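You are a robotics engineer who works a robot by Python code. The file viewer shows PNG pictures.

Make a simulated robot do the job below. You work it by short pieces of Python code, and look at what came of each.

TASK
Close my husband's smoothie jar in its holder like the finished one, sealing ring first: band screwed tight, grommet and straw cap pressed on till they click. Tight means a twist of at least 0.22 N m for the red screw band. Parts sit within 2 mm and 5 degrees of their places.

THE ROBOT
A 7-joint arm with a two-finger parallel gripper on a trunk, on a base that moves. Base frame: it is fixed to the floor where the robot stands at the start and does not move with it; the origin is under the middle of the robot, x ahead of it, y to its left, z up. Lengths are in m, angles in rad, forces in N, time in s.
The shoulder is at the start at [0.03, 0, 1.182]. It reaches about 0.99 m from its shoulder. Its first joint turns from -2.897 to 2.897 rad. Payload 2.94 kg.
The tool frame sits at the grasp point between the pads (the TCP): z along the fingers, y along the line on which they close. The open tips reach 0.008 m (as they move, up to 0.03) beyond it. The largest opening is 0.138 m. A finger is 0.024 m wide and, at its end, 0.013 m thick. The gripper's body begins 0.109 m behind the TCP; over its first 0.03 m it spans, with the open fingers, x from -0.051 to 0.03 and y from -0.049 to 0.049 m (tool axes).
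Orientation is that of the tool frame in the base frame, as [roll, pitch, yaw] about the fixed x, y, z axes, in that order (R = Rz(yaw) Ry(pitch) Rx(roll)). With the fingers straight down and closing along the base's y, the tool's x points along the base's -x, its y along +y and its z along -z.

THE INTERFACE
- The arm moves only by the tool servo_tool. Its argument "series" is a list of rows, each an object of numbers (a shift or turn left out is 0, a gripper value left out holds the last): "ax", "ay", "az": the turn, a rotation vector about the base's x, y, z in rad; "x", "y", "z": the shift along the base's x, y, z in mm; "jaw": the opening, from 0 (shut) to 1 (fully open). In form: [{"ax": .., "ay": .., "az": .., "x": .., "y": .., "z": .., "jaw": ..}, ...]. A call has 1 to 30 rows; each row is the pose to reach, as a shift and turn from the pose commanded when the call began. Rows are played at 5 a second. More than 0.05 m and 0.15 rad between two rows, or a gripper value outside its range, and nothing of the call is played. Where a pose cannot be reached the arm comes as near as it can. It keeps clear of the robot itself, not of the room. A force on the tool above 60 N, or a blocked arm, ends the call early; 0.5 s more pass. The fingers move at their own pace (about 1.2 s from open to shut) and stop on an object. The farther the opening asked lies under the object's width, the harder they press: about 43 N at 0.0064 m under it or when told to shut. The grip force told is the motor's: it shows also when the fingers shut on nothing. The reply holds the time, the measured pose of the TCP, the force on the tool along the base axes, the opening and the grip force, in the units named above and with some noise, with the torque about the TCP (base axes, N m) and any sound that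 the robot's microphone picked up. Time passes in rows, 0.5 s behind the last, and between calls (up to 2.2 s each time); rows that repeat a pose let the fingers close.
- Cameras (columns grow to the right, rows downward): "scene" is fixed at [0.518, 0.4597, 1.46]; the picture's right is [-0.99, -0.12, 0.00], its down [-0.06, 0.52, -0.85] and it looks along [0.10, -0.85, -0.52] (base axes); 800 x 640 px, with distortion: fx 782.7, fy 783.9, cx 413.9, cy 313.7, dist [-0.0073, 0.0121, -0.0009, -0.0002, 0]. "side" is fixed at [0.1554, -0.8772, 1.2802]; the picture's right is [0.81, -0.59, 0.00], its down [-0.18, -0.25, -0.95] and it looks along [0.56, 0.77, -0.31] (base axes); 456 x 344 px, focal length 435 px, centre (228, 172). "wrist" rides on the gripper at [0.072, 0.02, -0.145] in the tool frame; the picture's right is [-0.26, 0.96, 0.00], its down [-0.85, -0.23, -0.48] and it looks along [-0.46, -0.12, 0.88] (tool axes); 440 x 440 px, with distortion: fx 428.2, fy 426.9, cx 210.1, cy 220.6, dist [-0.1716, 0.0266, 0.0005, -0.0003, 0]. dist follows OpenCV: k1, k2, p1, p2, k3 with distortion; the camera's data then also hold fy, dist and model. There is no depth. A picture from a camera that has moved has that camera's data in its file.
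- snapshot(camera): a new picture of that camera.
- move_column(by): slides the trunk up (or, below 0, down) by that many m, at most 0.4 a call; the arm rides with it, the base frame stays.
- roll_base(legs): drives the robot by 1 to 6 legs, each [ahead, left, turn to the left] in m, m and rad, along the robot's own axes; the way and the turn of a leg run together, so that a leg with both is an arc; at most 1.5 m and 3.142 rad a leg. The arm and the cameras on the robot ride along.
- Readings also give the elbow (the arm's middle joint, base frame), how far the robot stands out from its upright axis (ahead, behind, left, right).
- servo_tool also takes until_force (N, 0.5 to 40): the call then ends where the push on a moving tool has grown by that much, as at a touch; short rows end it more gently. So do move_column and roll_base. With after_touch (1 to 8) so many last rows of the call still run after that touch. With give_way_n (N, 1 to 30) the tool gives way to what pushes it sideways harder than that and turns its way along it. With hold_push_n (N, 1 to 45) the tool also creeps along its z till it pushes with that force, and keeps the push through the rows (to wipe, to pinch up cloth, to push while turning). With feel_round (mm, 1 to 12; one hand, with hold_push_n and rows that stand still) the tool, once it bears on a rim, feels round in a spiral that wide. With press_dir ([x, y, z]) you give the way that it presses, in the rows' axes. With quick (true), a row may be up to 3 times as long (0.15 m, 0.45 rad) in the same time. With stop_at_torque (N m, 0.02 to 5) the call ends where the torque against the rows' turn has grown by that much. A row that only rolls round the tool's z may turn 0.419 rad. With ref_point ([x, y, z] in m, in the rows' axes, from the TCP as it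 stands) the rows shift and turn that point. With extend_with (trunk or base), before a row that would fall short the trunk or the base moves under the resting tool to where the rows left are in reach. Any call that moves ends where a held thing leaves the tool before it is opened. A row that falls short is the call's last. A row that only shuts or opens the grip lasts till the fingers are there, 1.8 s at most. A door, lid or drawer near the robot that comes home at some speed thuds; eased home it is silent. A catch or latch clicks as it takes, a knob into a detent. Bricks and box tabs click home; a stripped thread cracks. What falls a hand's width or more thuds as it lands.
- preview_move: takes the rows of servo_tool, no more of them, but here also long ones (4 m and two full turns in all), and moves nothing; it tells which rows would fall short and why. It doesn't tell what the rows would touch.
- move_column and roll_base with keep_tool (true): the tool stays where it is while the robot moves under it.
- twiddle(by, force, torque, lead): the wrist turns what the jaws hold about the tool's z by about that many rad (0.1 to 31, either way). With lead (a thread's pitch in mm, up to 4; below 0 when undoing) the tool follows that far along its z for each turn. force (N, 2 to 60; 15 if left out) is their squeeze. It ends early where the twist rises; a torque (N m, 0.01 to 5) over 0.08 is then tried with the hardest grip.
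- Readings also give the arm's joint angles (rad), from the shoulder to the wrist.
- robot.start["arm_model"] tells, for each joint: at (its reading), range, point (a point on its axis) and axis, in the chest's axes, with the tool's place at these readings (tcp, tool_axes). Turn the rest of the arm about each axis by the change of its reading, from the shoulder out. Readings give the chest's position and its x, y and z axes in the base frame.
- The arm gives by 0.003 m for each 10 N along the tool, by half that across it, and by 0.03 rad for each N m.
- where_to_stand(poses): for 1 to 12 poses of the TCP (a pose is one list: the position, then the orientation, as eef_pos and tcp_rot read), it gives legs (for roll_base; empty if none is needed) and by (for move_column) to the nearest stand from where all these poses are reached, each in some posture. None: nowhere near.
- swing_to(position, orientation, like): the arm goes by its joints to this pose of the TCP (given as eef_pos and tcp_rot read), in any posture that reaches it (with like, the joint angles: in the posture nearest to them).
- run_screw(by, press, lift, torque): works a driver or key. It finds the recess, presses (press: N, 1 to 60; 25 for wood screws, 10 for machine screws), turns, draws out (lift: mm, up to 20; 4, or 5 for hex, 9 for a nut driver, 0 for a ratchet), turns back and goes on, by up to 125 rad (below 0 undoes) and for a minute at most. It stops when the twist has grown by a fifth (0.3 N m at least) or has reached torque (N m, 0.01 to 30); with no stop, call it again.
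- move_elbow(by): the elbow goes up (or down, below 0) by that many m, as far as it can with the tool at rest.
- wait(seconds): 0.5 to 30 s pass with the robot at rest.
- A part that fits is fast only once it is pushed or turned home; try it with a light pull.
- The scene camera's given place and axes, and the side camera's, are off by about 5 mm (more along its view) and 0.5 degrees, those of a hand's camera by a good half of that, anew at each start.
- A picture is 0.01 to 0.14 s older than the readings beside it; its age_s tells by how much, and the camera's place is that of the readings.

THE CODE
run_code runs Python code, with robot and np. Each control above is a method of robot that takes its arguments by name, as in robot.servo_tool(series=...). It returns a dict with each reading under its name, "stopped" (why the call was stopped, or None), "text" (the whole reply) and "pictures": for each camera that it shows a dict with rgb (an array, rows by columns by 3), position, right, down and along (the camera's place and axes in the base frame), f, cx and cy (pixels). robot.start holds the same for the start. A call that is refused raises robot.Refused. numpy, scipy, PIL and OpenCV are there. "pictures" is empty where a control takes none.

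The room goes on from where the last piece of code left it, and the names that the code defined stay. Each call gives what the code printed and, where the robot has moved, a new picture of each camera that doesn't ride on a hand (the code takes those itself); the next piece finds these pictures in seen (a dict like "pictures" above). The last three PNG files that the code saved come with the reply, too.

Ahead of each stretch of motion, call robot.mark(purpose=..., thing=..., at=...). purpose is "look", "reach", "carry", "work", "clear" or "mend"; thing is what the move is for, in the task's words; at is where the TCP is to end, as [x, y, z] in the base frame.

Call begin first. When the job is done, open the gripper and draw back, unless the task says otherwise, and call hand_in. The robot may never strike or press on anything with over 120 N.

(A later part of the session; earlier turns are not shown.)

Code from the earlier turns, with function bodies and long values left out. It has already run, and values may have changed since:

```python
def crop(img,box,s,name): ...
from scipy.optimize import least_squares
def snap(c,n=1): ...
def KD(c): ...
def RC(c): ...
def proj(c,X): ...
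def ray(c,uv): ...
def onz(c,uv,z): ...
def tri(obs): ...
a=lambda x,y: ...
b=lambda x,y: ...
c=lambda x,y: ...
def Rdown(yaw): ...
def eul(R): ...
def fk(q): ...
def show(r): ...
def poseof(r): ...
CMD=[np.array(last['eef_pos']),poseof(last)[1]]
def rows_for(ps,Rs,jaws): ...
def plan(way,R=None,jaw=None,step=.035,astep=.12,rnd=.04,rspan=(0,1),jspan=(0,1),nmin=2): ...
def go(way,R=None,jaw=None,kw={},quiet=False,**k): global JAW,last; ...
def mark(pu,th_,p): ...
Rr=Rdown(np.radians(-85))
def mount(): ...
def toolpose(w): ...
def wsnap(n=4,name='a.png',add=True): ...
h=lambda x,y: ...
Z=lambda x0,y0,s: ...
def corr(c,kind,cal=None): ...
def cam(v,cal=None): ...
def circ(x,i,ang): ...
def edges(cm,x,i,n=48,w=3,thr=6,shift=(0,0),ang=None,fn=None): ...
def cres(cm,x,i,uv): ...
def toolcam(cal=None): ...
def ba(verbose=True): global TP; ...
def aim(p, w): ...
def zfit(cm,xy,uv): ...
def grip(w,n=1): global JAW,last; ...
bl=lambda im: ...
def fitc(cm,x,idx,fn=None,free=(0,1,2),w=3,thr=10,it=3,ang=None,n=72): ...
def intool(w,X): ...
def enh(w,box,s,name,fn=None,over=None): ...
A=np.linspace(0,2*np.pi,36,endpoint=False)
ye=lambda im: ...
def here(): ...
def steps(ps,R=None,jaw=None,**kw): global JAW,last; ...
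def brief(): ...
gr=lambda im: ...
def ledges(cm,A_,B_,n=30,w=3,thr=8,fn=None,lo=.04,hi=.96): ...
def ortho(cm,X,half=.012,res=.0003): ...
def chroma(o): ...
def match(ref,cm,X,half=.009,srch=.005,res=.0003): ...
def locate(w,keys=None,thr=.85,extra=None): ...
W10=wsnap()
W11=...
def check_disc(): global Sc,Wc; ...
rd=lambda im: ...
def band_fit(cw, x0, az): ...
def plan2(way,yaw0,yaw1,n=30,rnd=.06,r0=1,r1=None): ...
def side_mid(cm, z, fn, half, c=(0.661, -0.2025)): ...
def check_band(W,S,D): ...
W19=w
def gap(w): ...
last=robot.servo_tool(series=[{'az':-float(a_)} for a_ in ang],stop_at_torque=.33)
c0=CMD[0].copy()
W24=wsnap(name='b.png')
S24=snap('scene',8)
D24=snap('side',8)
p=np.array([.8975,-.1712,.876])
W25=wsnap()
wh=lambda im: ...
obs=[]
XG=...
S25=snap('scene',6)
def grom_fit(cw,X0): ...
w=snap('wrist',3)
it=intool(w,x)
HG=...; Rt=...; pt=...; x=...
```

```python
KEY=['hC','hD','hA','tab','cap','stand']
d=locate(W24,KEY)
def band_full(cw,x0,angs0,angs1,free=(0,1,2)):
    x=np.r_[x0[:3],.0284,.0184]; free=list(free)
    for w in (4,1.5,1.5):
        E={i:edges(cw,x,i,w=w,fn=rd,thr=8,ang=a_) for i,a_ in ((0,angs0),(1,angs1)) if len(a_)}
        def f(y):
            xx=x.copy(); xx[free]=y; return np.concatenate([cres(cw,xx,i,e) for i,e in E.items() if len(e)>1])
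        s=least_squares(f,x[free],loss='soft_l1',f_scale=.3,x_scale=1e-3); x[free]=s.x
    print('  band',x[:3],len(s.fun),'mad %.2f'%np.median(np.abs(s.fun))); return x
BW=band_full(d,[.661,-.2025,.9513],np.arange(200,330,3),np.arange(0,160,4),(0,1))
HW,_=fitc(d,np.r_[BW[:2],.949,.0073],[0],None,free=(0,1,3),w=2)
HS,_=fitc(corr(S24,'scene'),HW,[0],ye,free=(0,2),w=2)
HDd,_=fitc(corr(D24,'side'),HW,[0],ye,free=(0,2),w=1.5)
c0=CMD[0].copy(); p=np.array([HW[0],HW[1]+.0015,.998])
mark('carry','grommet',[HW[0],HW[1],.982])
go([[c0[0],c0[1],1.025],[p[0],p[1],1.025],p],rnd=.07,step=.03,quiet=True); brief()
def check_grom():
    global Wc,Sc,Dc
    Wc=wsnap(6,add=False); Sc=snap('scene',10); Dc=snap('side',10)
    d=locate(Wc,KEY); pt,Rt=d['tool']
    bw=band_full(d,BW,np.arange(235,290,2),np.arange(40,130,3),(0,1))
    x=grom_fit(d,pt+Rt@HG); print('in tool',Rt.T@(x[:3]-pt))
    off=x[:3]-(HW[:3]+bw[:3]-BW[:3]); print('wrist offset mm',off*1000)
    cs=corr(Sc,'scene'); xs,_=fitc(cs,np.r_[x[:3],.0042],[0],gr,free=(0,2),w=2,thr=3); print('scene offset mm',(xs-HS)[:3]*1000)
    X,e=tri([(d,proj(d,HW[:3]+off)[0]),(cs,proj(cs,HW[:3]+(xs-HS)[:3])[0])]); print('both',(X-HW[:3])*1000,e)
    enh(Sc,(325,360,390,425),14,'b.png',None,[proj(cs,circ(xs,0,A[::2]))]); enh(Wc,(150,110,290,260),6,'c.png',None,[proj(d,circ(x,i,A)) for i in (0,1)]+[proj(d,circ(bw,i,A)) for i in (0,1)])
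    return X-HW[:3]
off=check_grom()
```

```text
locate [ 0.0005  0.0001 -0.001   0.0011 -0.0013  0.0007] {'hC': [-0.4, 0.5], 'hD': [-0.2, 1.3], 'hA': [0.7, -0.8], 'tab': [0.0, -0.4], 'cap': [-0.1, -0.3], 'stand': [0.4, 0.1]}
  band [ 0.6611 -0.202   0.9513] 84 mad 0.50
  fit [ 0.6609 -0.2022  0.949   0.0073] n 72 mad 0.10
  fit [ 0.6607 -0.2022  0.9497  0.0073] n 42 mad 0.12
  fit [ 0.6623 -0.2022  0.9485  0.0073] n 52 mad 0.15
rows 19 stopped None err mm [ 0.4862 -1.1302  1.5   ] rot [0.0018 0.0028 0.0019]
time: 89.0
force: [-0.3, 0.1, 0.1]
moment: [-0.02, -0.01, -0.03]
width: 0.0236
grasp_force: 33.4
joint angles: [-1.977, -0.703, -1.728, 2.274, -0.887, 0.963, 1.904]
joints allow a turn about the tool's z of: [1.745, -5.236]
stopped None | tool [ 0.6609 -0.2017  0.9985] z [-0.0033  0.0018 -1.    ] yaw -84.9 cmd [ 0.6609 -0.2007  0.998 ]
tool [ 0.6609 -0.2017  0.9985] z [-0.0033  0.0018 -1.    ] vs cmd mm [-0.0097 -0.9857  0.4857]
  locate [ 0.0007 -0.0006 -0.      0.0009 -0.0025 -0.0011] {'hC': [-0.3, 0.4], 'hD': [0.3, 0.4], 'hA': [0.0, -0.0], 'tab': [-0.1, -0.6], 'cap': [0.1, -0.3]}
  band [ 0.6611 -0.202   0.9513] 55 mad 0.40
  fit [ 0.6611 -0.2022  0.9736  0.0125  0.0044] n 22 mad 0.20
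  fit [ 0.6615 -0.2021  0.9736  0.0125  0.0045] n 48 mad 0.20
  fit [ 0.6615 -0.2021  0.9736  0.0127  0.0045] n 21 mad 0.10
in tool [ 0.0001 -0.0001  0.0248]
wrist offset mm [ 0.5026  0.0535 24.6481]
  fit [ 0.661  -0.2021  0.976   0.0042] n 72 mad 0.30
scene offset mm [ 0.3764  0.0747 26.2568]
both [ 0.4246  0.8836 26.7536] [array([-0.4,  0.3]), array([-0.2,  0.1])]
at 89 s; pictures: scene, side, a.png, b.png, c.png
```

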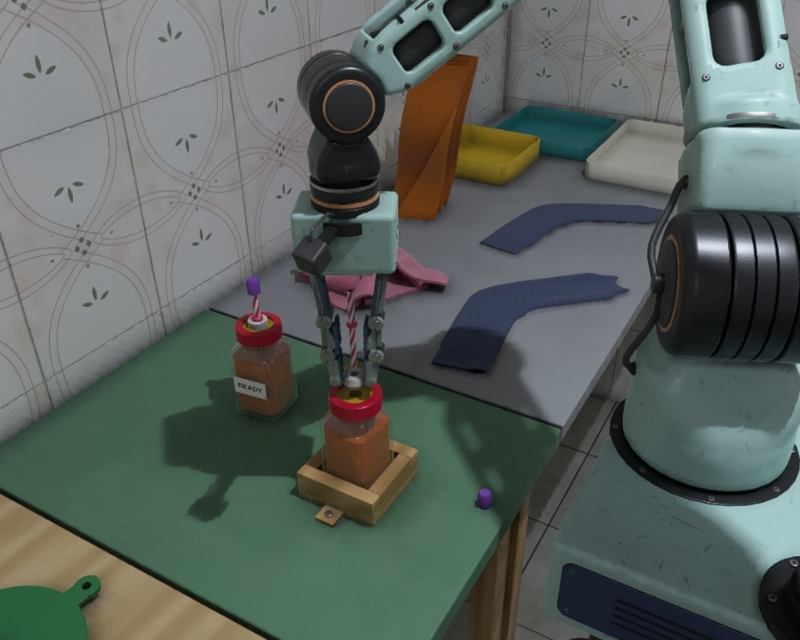

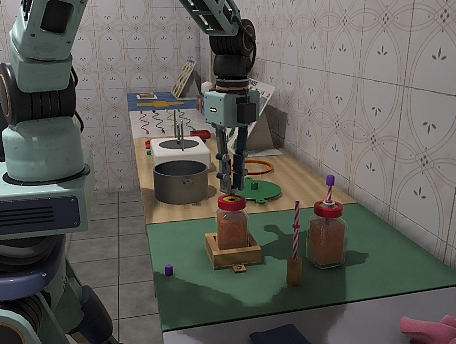

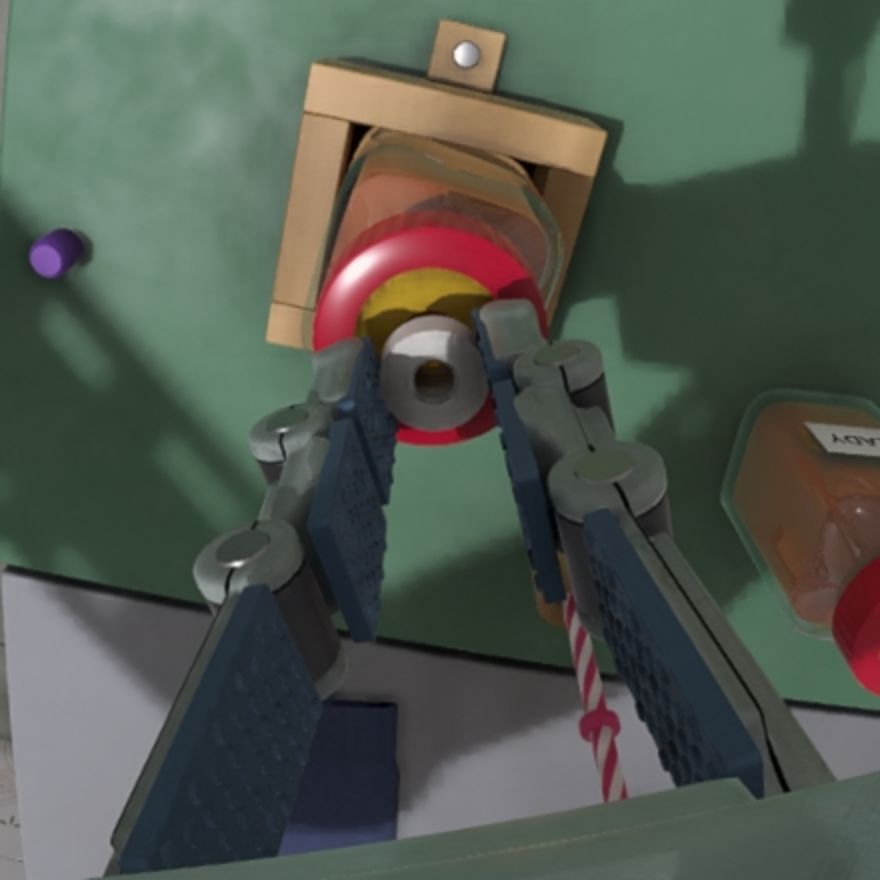

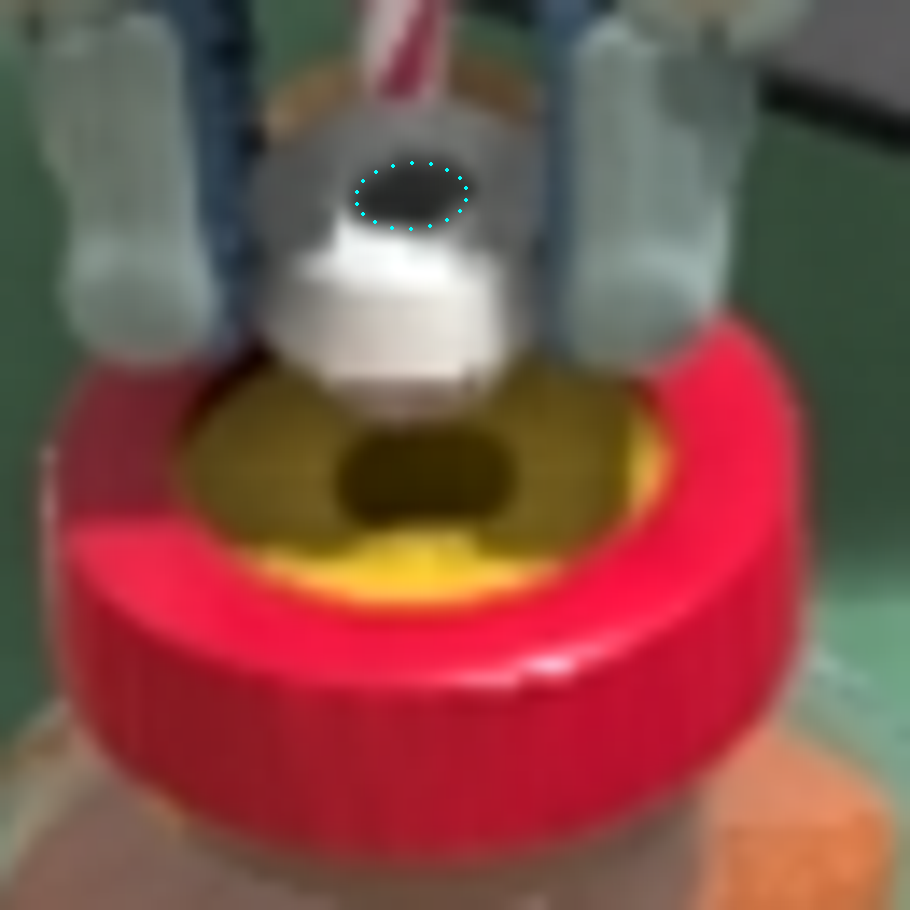

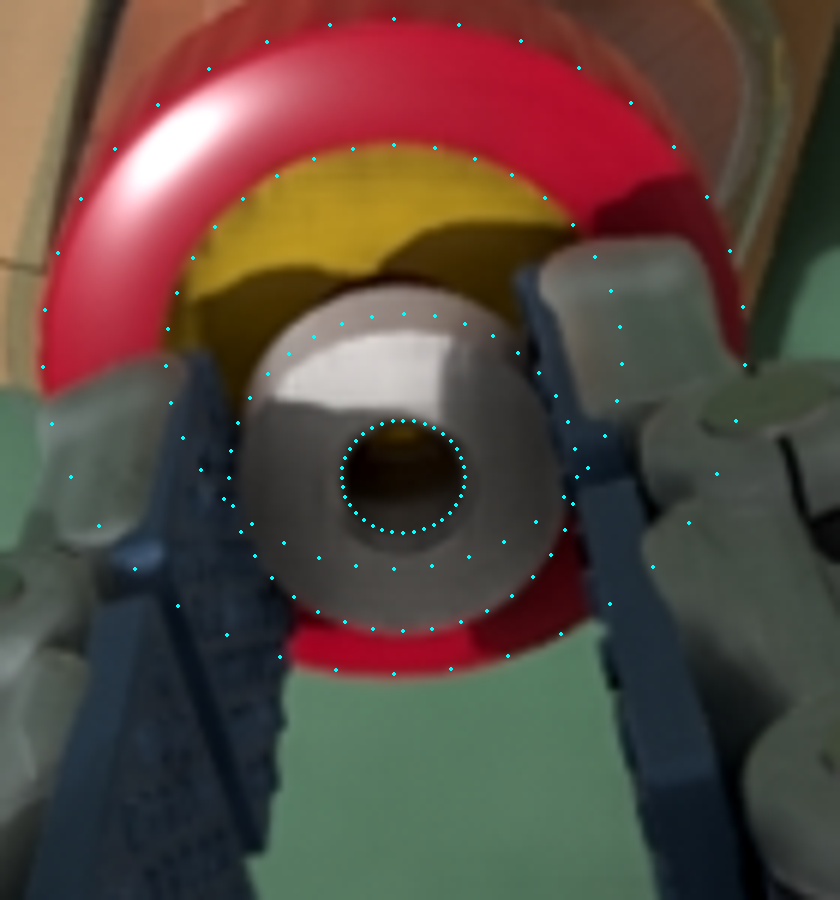

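```python
c0=CMD[0].copy()
steps([c0+[-.0003,-.0004,-.003],c0+[-.0004,-.0006,-.0065]])
off=check_grom()
```

```text
time: 89.7
force: [0.2, 0.2, 0.4]
moment: [0.0, 0.04, 0.01]
width: 0.0236
grasp_force: 33.5
joint angles: [-1.991, -0.707, -1.751, 2.283, -0.902, 0.948, 1.915]
joints allow a turn about the tool's z of: [1.571, -5.236]
stopped None | tool [ 0.6597 -0.2019  0.9939] z [-0.0039  0.0017 -1.    ] yaw -85.0 cmd [ 0.6605 -0.2013  0.9915]
tool [ 0.6597 -0.2019  0.9939] z [-0.0039  0.0017 -1.    ] vs cmd mm [-0.8344 -0.5879  2.4068]
  locate [ 0.001  -0.0004 -0.0019  0.0011 -0.003  -0.0003] {'hC': [-0.3, 0.5], 'hD': [0.2, 0.4], 'hA': [0.1, -0.1], 'tab': [-0.2, -0.6], 'cap': [0.2, -0.3]}
  band [ 0.661  -0.2021  0.9513] 56 mad 0.45
  fit [ 0.6597 -0.2036  0.9673  0.0125  0.0044] n 11 mad 0.14
  fit [ 0.6602 -0.2037  0.9673  0.0125  0.0046] n 40 mad 0.34
  fit [ 0.6602 -0.2037  0.9673  0.012   0.0046] n 18 mad 0.78
in tool [-0.0015 -0.0006  0.0248]
wrist offset mm [-0.6363 -1.4317 18.2539]
  fit [ 0.6613 -0.2037  0.9681  0.0042] n 72 mad 0.16
scene offset mm [ 0.6396 -1.5423 18.4237]
both [-0.0695 -0.7121 19.3104] [array([ 1. , -0.7]), array([ 0.5, -0.2])]
at 90 s; pictures: scene, side, a.png, b.png, c.png
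```

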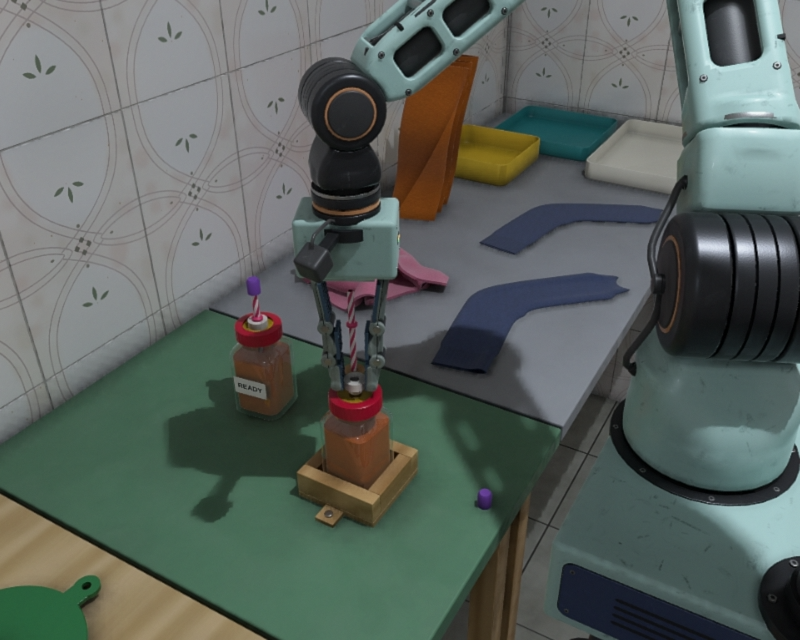

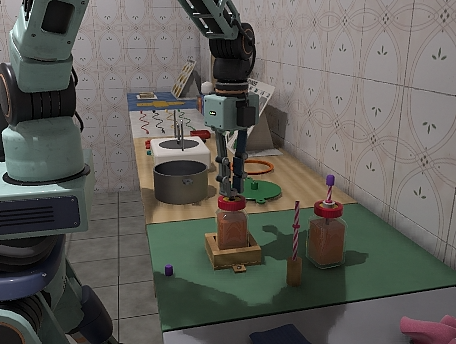

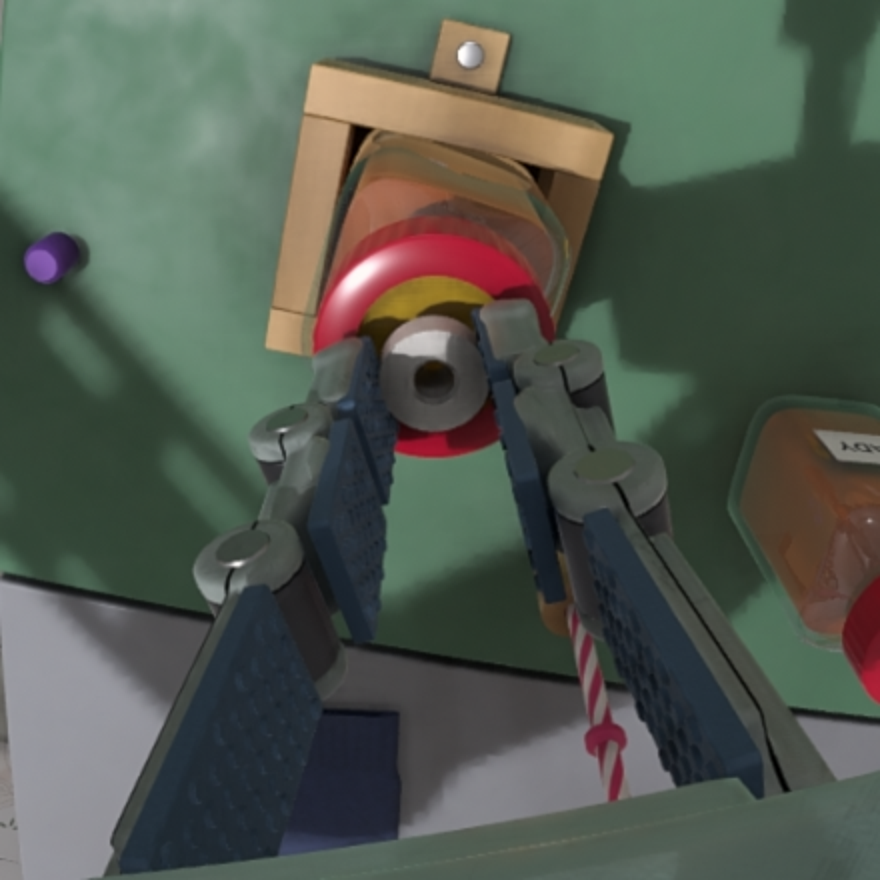

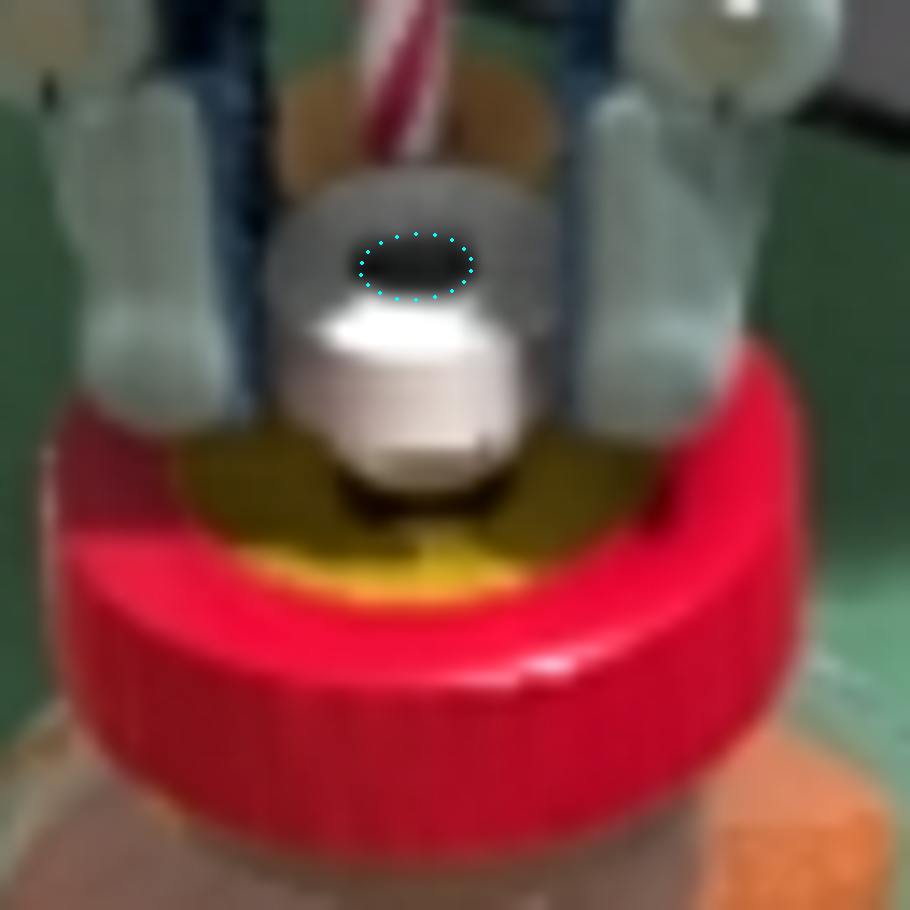

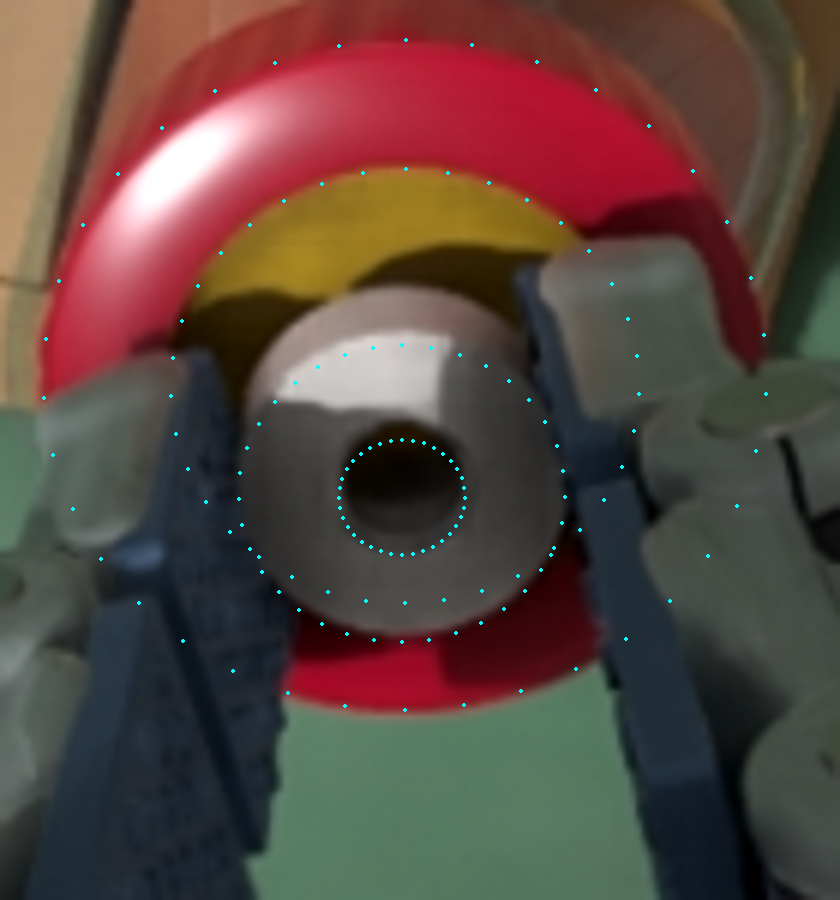

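```python
HG=np.array([-.0002,-.0002,.0237])
def check_grom():
    global Wc,Sc,Dc
    Wc=wsnap(6,add=False); Sc=snap('scene',10); Dc=snap('side',10)
    d=locate(Wc,KEY); pt,Rt=d['tool']
    bw=band_full(d,BW,np.arange(235,290,2),np.arange(40,130,3),(0,1))
    x=np.r_[pt+Rt@HG,.012,.0048]
    off=x[:3]-(HW[:3]+bw[:3]-BW[:3]); print('wrist offset mm',off*1000)
    cs=corr(Sc,'scene'); xs,_=fitc(cs,np.r_[x[:3],.0042],[0],gr,free=(0,2),w=2,thr=3); print('scene offset mm',(xs-HS)[:3]*1000)
    enh(Sc,(325,360,390,425),14,'b.png',None,[proj(cs,circ(xs,0,A[::2]))]); enh(Wc,(150,110,290,260),6,'c.png',None,[proj(d,circ(x,i,A)) for i in (0,1)]+[proj(d,circ(bw,i,A)) for i in (0,1)])
    return off
c0=CMD[0].copy()
steps([c0+[.0001,0,-dz] for dz in np.arange(.001,.0125,.0012)],until_force=4)
off=check_grom()
```

```text
time: 92.2
force: [0.3, 0.2, 0.7]
moment: [-0.01, 0.03, 0.0]
width: 0.0236
grasp_force: 33.4
joint angles: [-2.011, -0.716, -1.784, 2.29, -0.927, 0.925, 1.929]
joints allow a turn about the tool's z of: [1.571, -5.236]
stopped in row 10: the force on the tool changed by as much as was asked; the commanded pose now lies on the row's line, as far along as the tool got
stopped stopped in row 10: the force on the tool changed by as much as was asked; the commanded pose now lies on the row's line, as far along as the tool got | tool [ 0.6594 -0.2019  0.984 ] z [-0.0021  0.0023 -1.    ] yaw -85.0 cmd [ 0.6594 -0.2019  0.984 ]
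tool [ 0.6594 -0.2019  0.984 ] z [-0.0021  0.0023 -1.    ] vs cmd mm [0. 0. 0.]
  locate [ 0.0009 -0.0012 -0.0012  0.0007 -0.0034 -0.0005] {'hC': [-0.3, 0.4], 'hD': [0.3, 0.4], 'hA': [0.1, -0.1], 'tab': [-0.2, -0.5], 'cap': [0.2, -0.2]}
  band [ 0.6609 -0.2022  0.9513] 56 mad 0.59
wrist offset mm [-0.5881 -0.8676 10.1043]
  fit [ 0.6609 -0.2032  0.9598  0.0042] n 72 mad 0.48
scene offset mm [ 0.1963 -1.0286 10.0595]
at 92 s; pictures: scene, side, a.png, b.png, c.png
```

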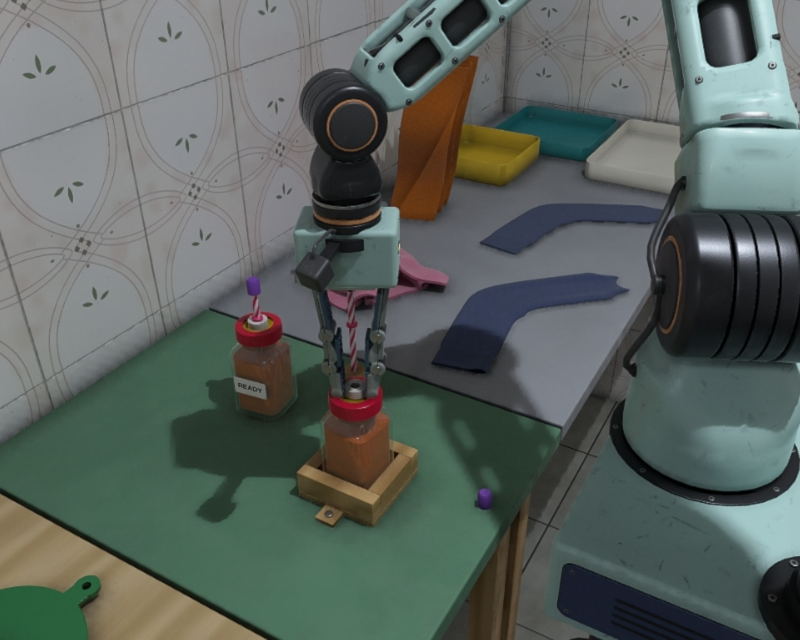

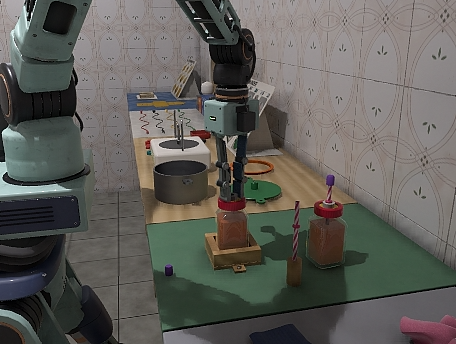

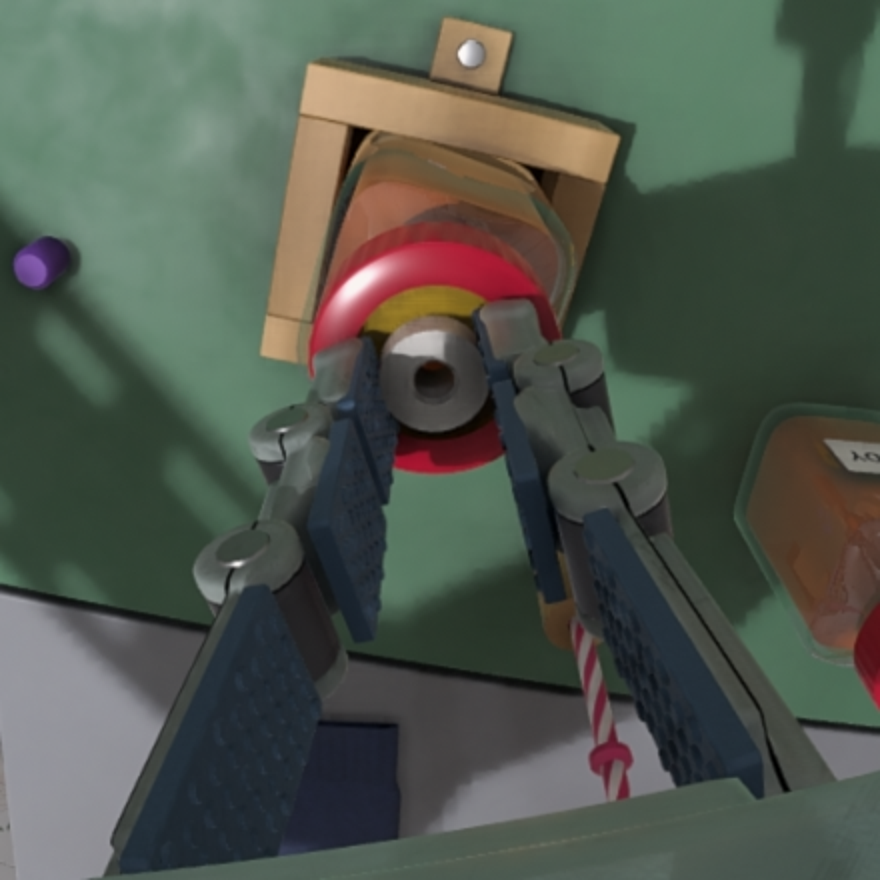

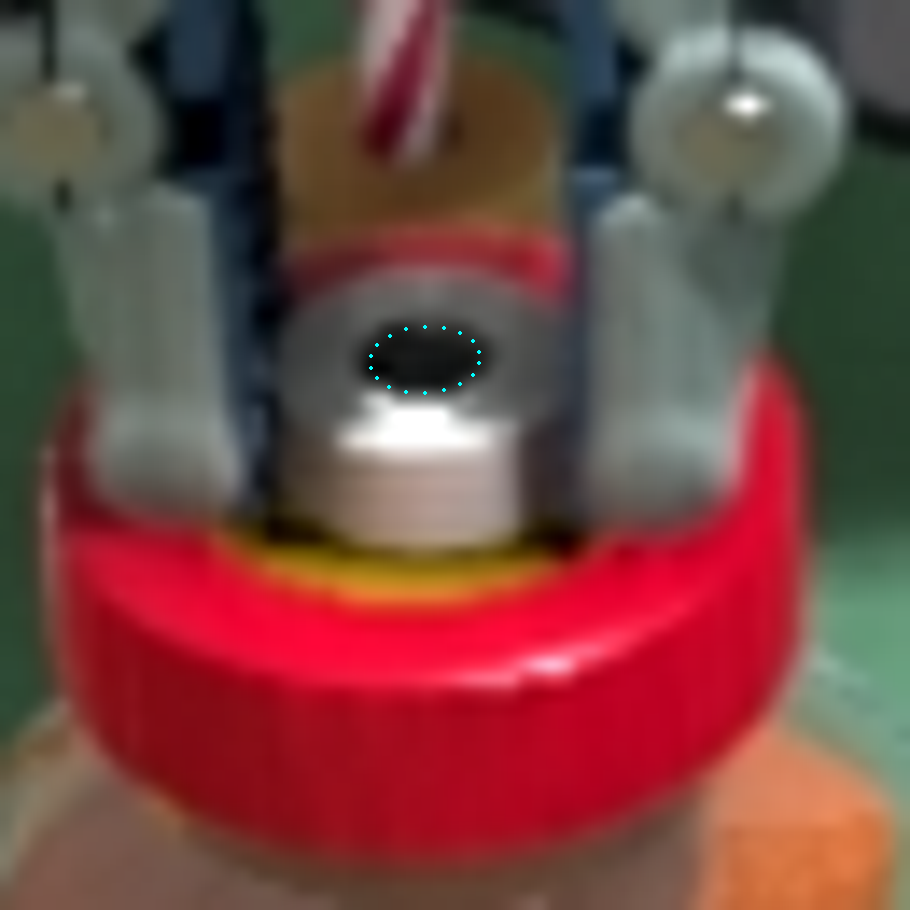

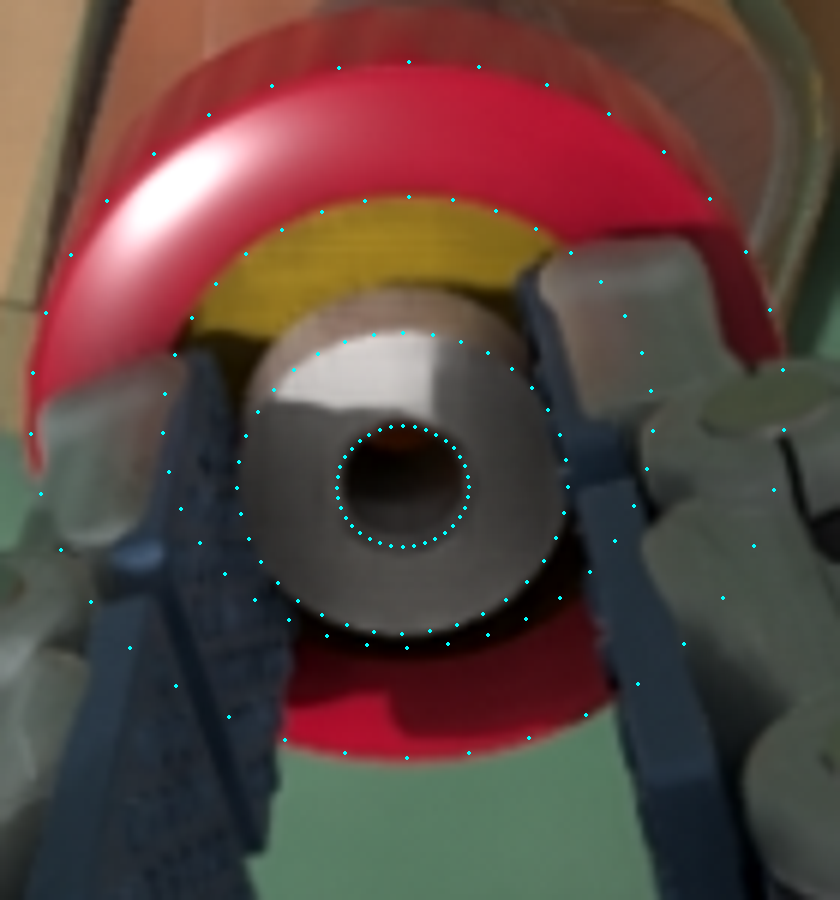

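```python
cG=CMD[0].copy(); mark('work','grommet',cG-[0,0,.002])
steps([cG+[0,0,-dz] for dz in (.0015,.003,.0045,.006,.007,.007)])
off=check_grom()
```

```text
time: 93.4
force: [-1.7, -0.3, 20.0]
moment: [-0.05, 0.08, -0.04]
width: 0.0236
grasp_force: 33.7
joint angles: [-2.018, -0.714, -1.791, 2.288, -0.93, 0.923, 1.932]
joints allow a turn about the tool's z of: [1.571, -5.236]
stopped None | tool [ 0.6599 -0.2028  0.9823] z [ 0.     -0.0029 -1.    ] yaw -84.9 cmd [ 0.6594 -0.2019  0.977 ]
tool [ 0.6599 -0.2028  0.9823] z [ 0.     -0.0029 -1.    ] vs cmd mm [ 0.4984 -0.9692  5.2549]
  locate [ 0.0004 -0.      0.0001  0.0016 -0.0022 -0.0012] {'hC': [-0.3, 0.4], 'hD': [0.4, 0.4], 'hA': [0.0, -0.1], 'tab': [-0.1, -0.6], 'cap': [0.1, -0.3]}
  band [ 0.6608 -0.2021  0.9513] 55 mad 0.51
wrist offset mm [-0.4917 -0.895   9.6522]
  fit [ 0.661  -0.2031  0.9595  0.0042] n 72 mad 0.40
scene offset mm [ 0.3666 -0.9441  9.8153]
at 93 s; pictures: scene, side, a.png, b.png, c.png
```

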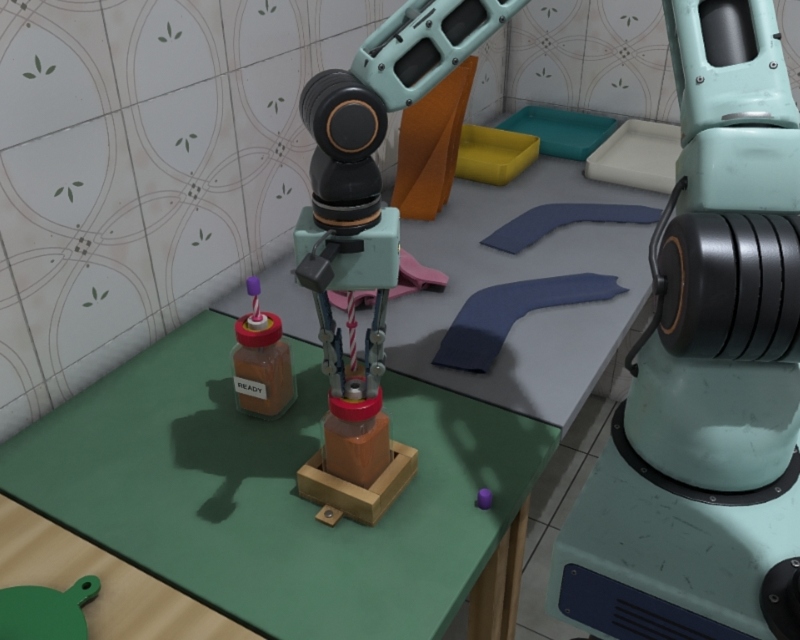

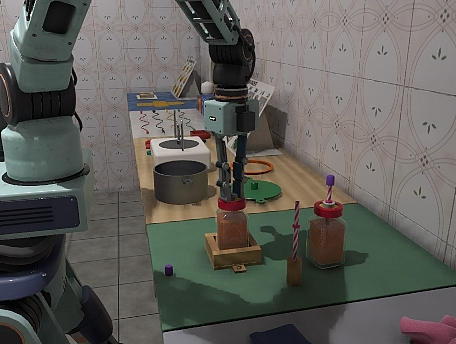

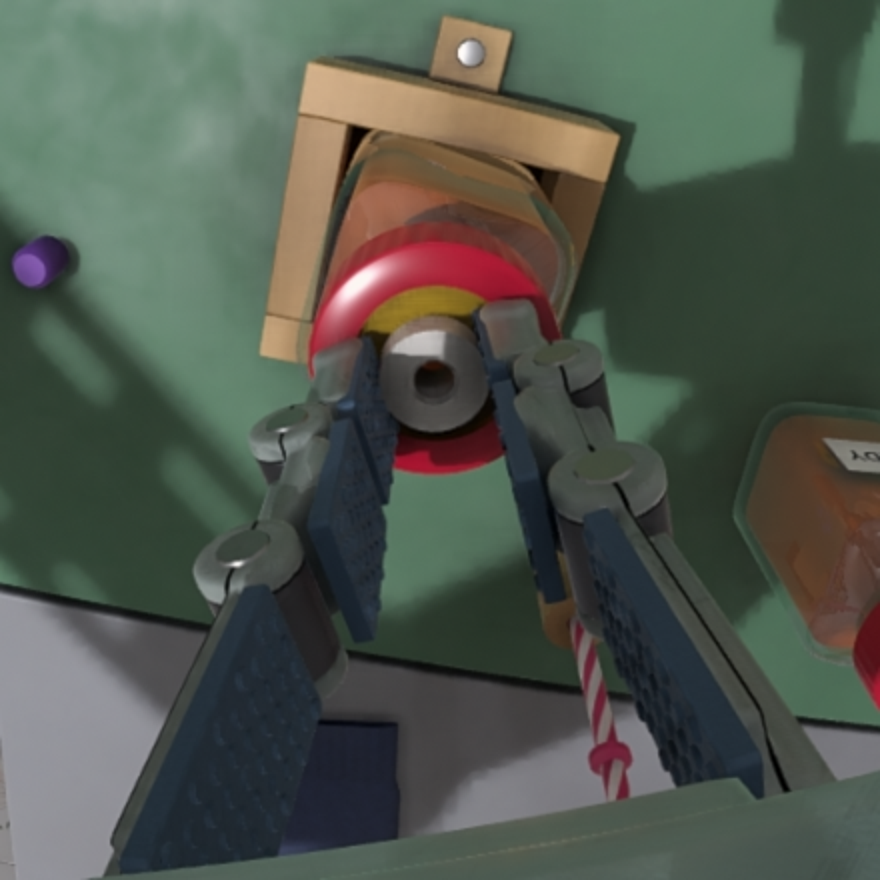

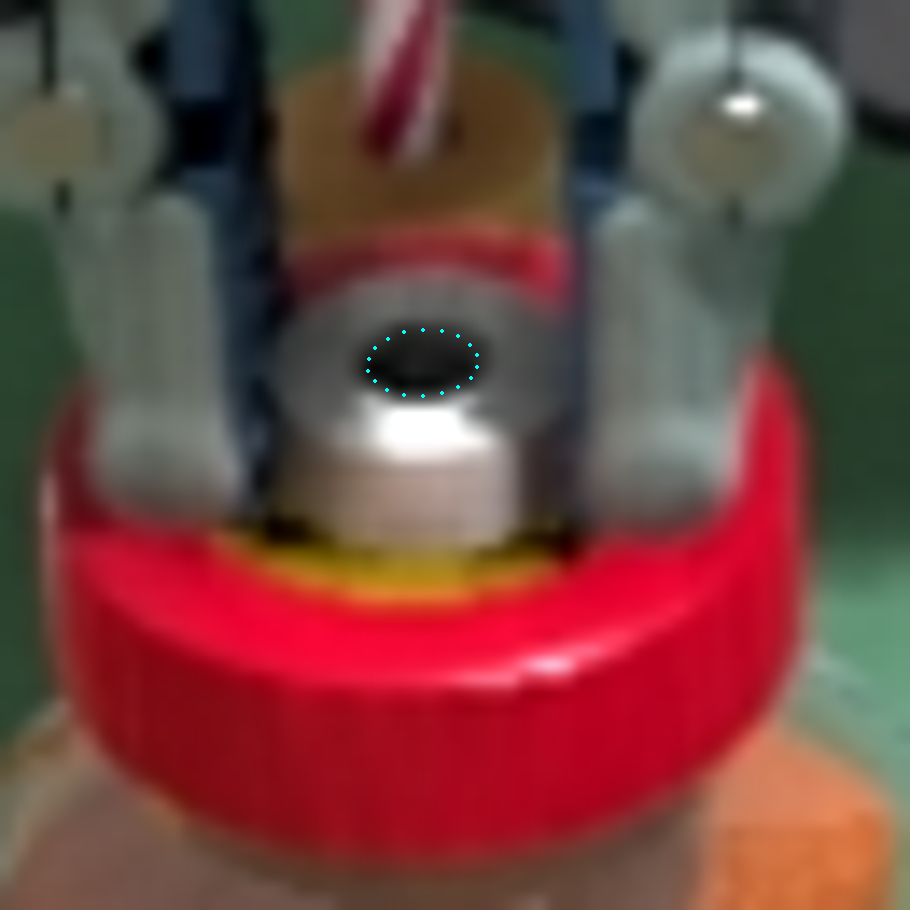

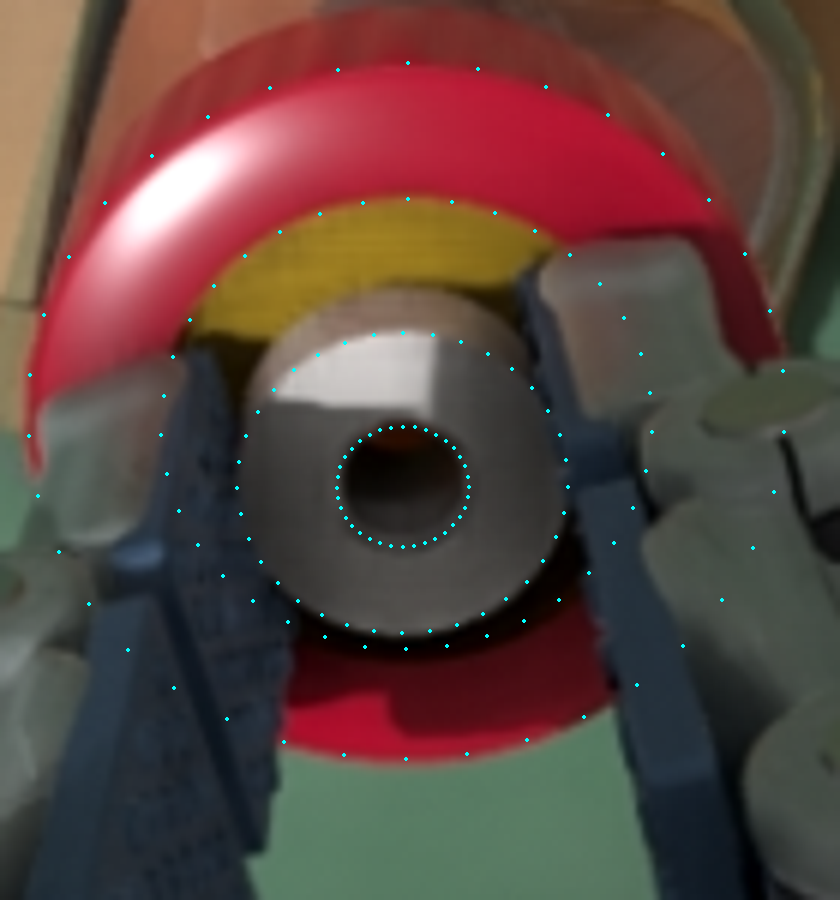

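```python
steps([cG+[0,.0002,-dz] for dz in (.008,.009,.010,.011,.0115,.0115)],jaw=.013/.138)
print(last.keys())
off=check_grom()
```

```text
time: 94.7
force: [-3.4, -1.0, 34.2]
moment: [-0.02, 0.17, 0.0]
width: 0.0233
grasp_force: 42.5
joint angles: [-2.025, -0.712, -1.794, 2.288, -0.935, 0.922, 1.939]
joints allow a turn about the tool's z of: [1.571, -5.236]
stopped None | tool [ 0.6585 -0.2022  0.9826] z [ 0.0003 -0.0097 -1.    ] yaw -84.9 cmd [ 0.6594 -0.2017  0.9725]
dict_keys(['stopped', 'text', 'time', 'eef_pos', 'tcp_rot', 'force', 'moment', 'width', 'grasp_force', 'joint angles', 'elbow', "joints allow a turn about the tool's z of", 'trunk travel left (down, up)', 'robot x, y, heading', 'stands out', 'chest position', 'chest axes', 'pictures'])
tool [ 0.6585 -0.2022  0.9826] z [ 0.0003 -0.0097 -1.    ] vs cmd mm [-0.9551 -0.5535 10.0564]
  locate [ 0.0018 -0.0003 -0.0003  0.0015 -0.003  -0.0008] {'hC': [-0.3, 0.5], 'hD': [0.4, 0.4], 'hA': [0.1, -0.2], 'tab': [-0.2, -0.7], 'cap': [0.1, -0.2]}
  band [ 0.6608 -0.202   0.9513] 55 mad 0.52
wrist offset mm [-0.4654 -0.8168  9.5759]
  fit [ 0.6609 -0.2029  0.9588  0.0042] n 72 mad 0.19
scene offset mm [ 0.2197 -0.7652  9.0763]
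at 95 s; pictures: scene, side, a.png, b.png, c.png
```

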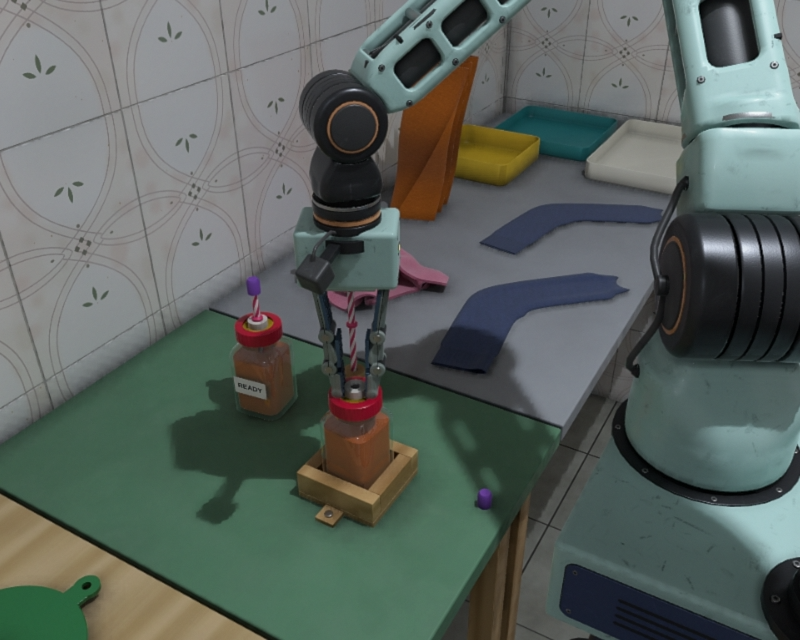

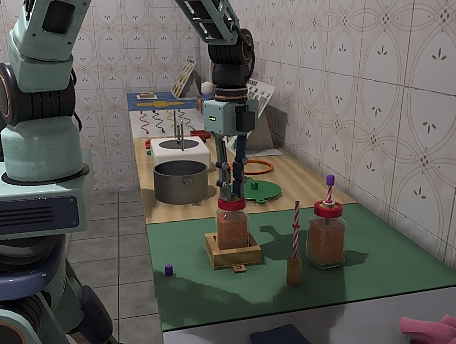

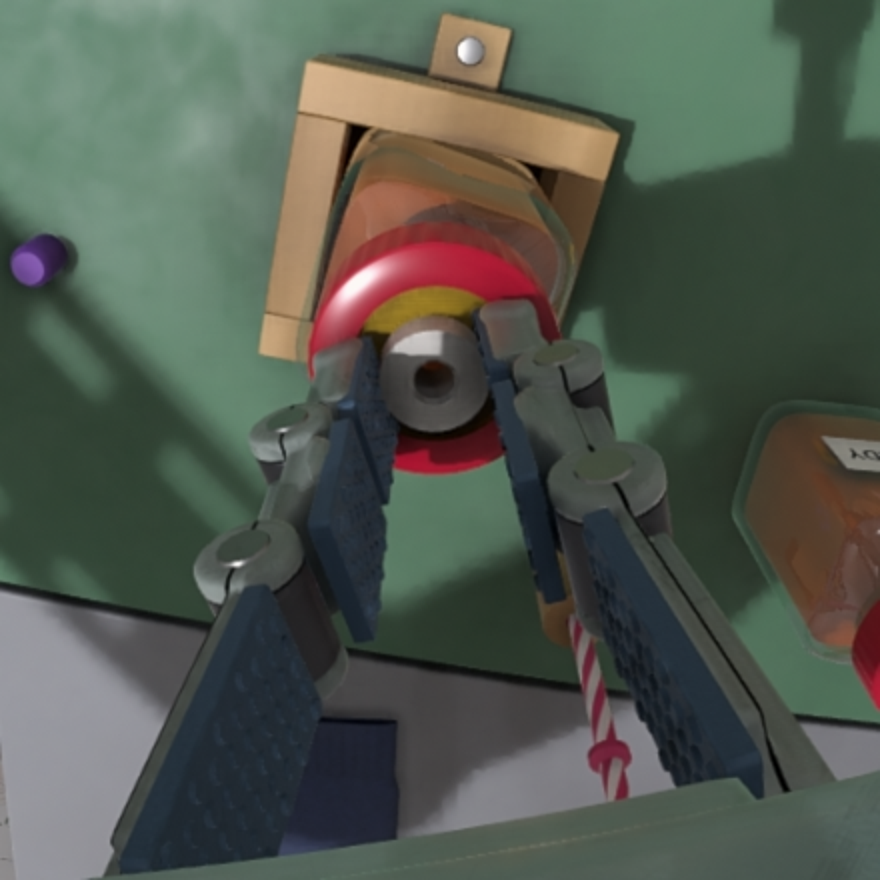

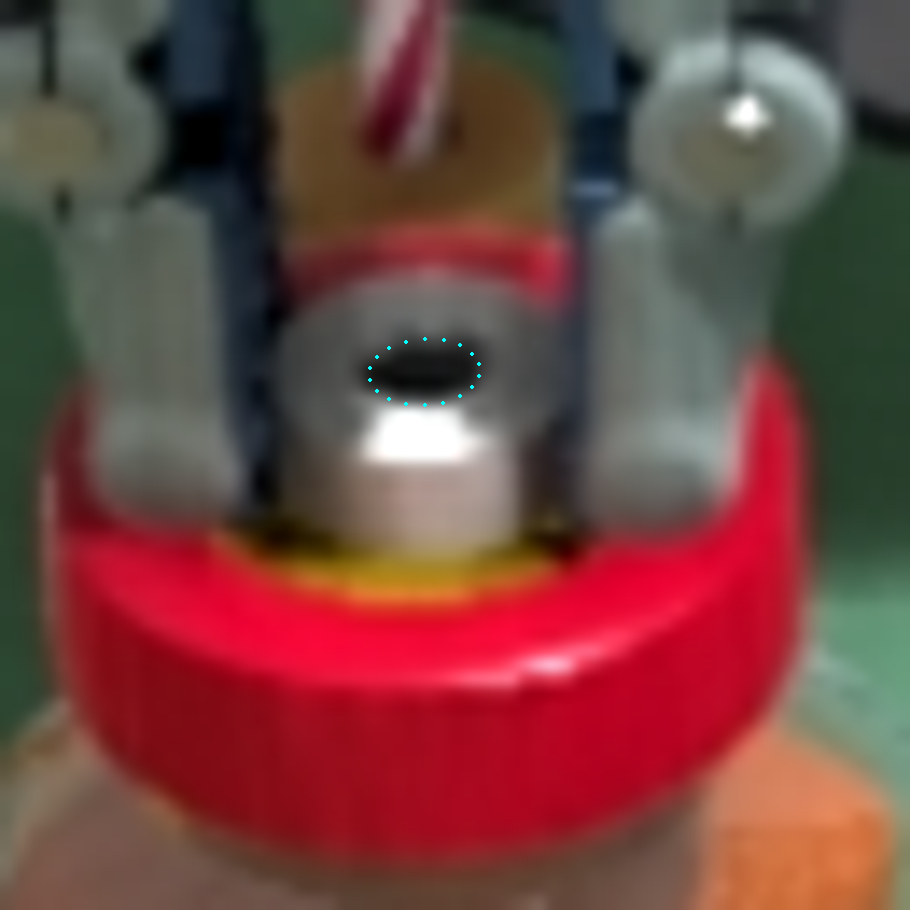

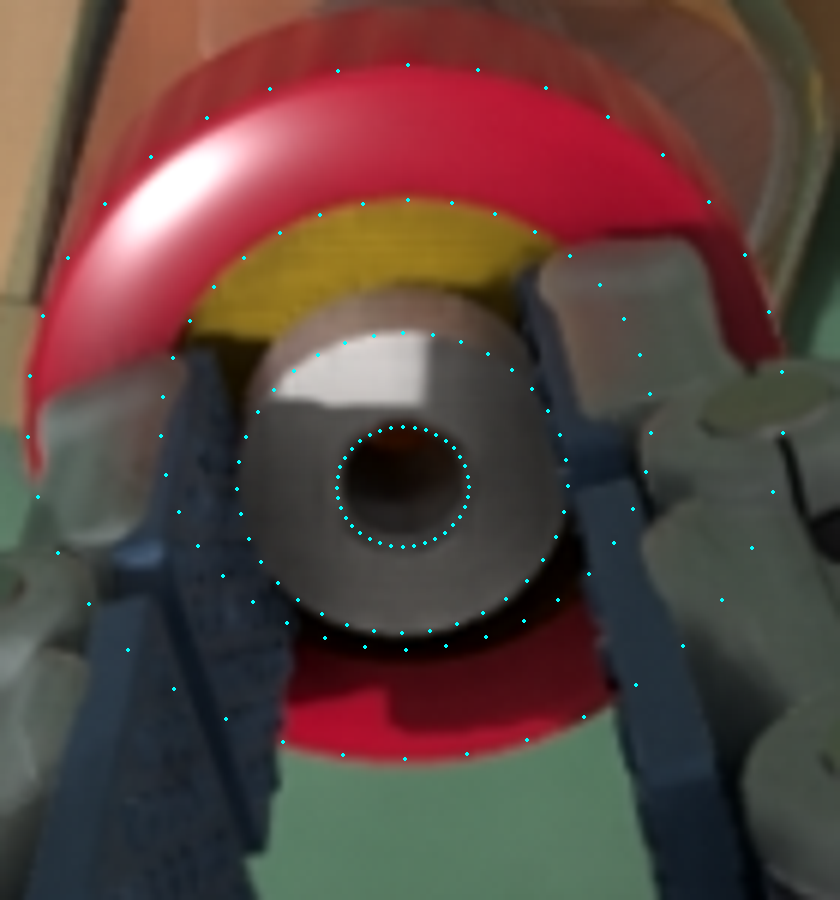

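```python
mark('mend','grommet',cG+[0,0,.0022])
steps([cG+[0,.0002,-dz] for dz in (.007,.003,.0005)])
last=robot.servo_tool(series=[{'jaw':.030/.138},{'z':2.6,'y':.4,'x':.2}]); CMD[0]=CMD[0]+[.0002,.0004,.0026]; JAW=.030/.138; brief()
off=check_grom()
```

```text
time: 95.5
force: [0.7, -0.5, -1.1]
moment: [-0.04, -0.03, -0.01]
width: 0.0233
grasp_force: 42.2
joint angles: [-2.012, -0.707, -1.784, 2.293, -0.925, 0.922, 1.932]
joints allow a turn about the tool's z of: [1.571, -5.236]
stopped None | tool [ 0.6597 -0.202   0.9839] z [-0.0008 -0.003  -1.    ] yaw -85.0 cmd [ 0.6594 -0.2017  0.9835]
time: 96.5
force: [-0.4, 0.0, 0.8]
moment: [0.0, -0.01, 0.0]
width: 0.0305
grasp_force: 0.0
joint angles: [-2.009, -0.702, -1.775, 2.293, -0.918, 0.923, 1.93]
joints allow a turn about the tool's z of: [1.571, -5.236]
stopped None | tool [ 0.6585 -0.1998  0.9861] z [ 0.0009 -0.0047 -1.    ] yaw -84.9 cmd [ 0.6596 -0.2013  0.9861]
tool [ 0.6585 -0.1998  0.9861] z [ 0.0009 -0.0047 -1.    ] vs cmd mm [-1.063   1.4701 -0.0238]
  locate [ 0.0016 -0.0014 -0.0008  0.0042 -0.0012 -0.    ] {'hC': [-0.3, 0.7], 'hD': [0.5, 0.9], 'hA': [-0.1, 0.0], 'tab': [-0.0, -0.4], 'cap': [0.0, -0.3], 'stand': [0.2, -0.7]}
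  band [ 0.661  -0.2022  0.9513] 57 mad 0.31
wrist offset mm [-0.7966  0.9    12.6204]
  fit [ 0.6608 -0.2014  0.9594  0.0042] n 72 mad 0.32
scene offset mm [0.1288 0.7398 9.6532]
at 97 s; pictures: scene, side, a.png, b.png, c.png
```

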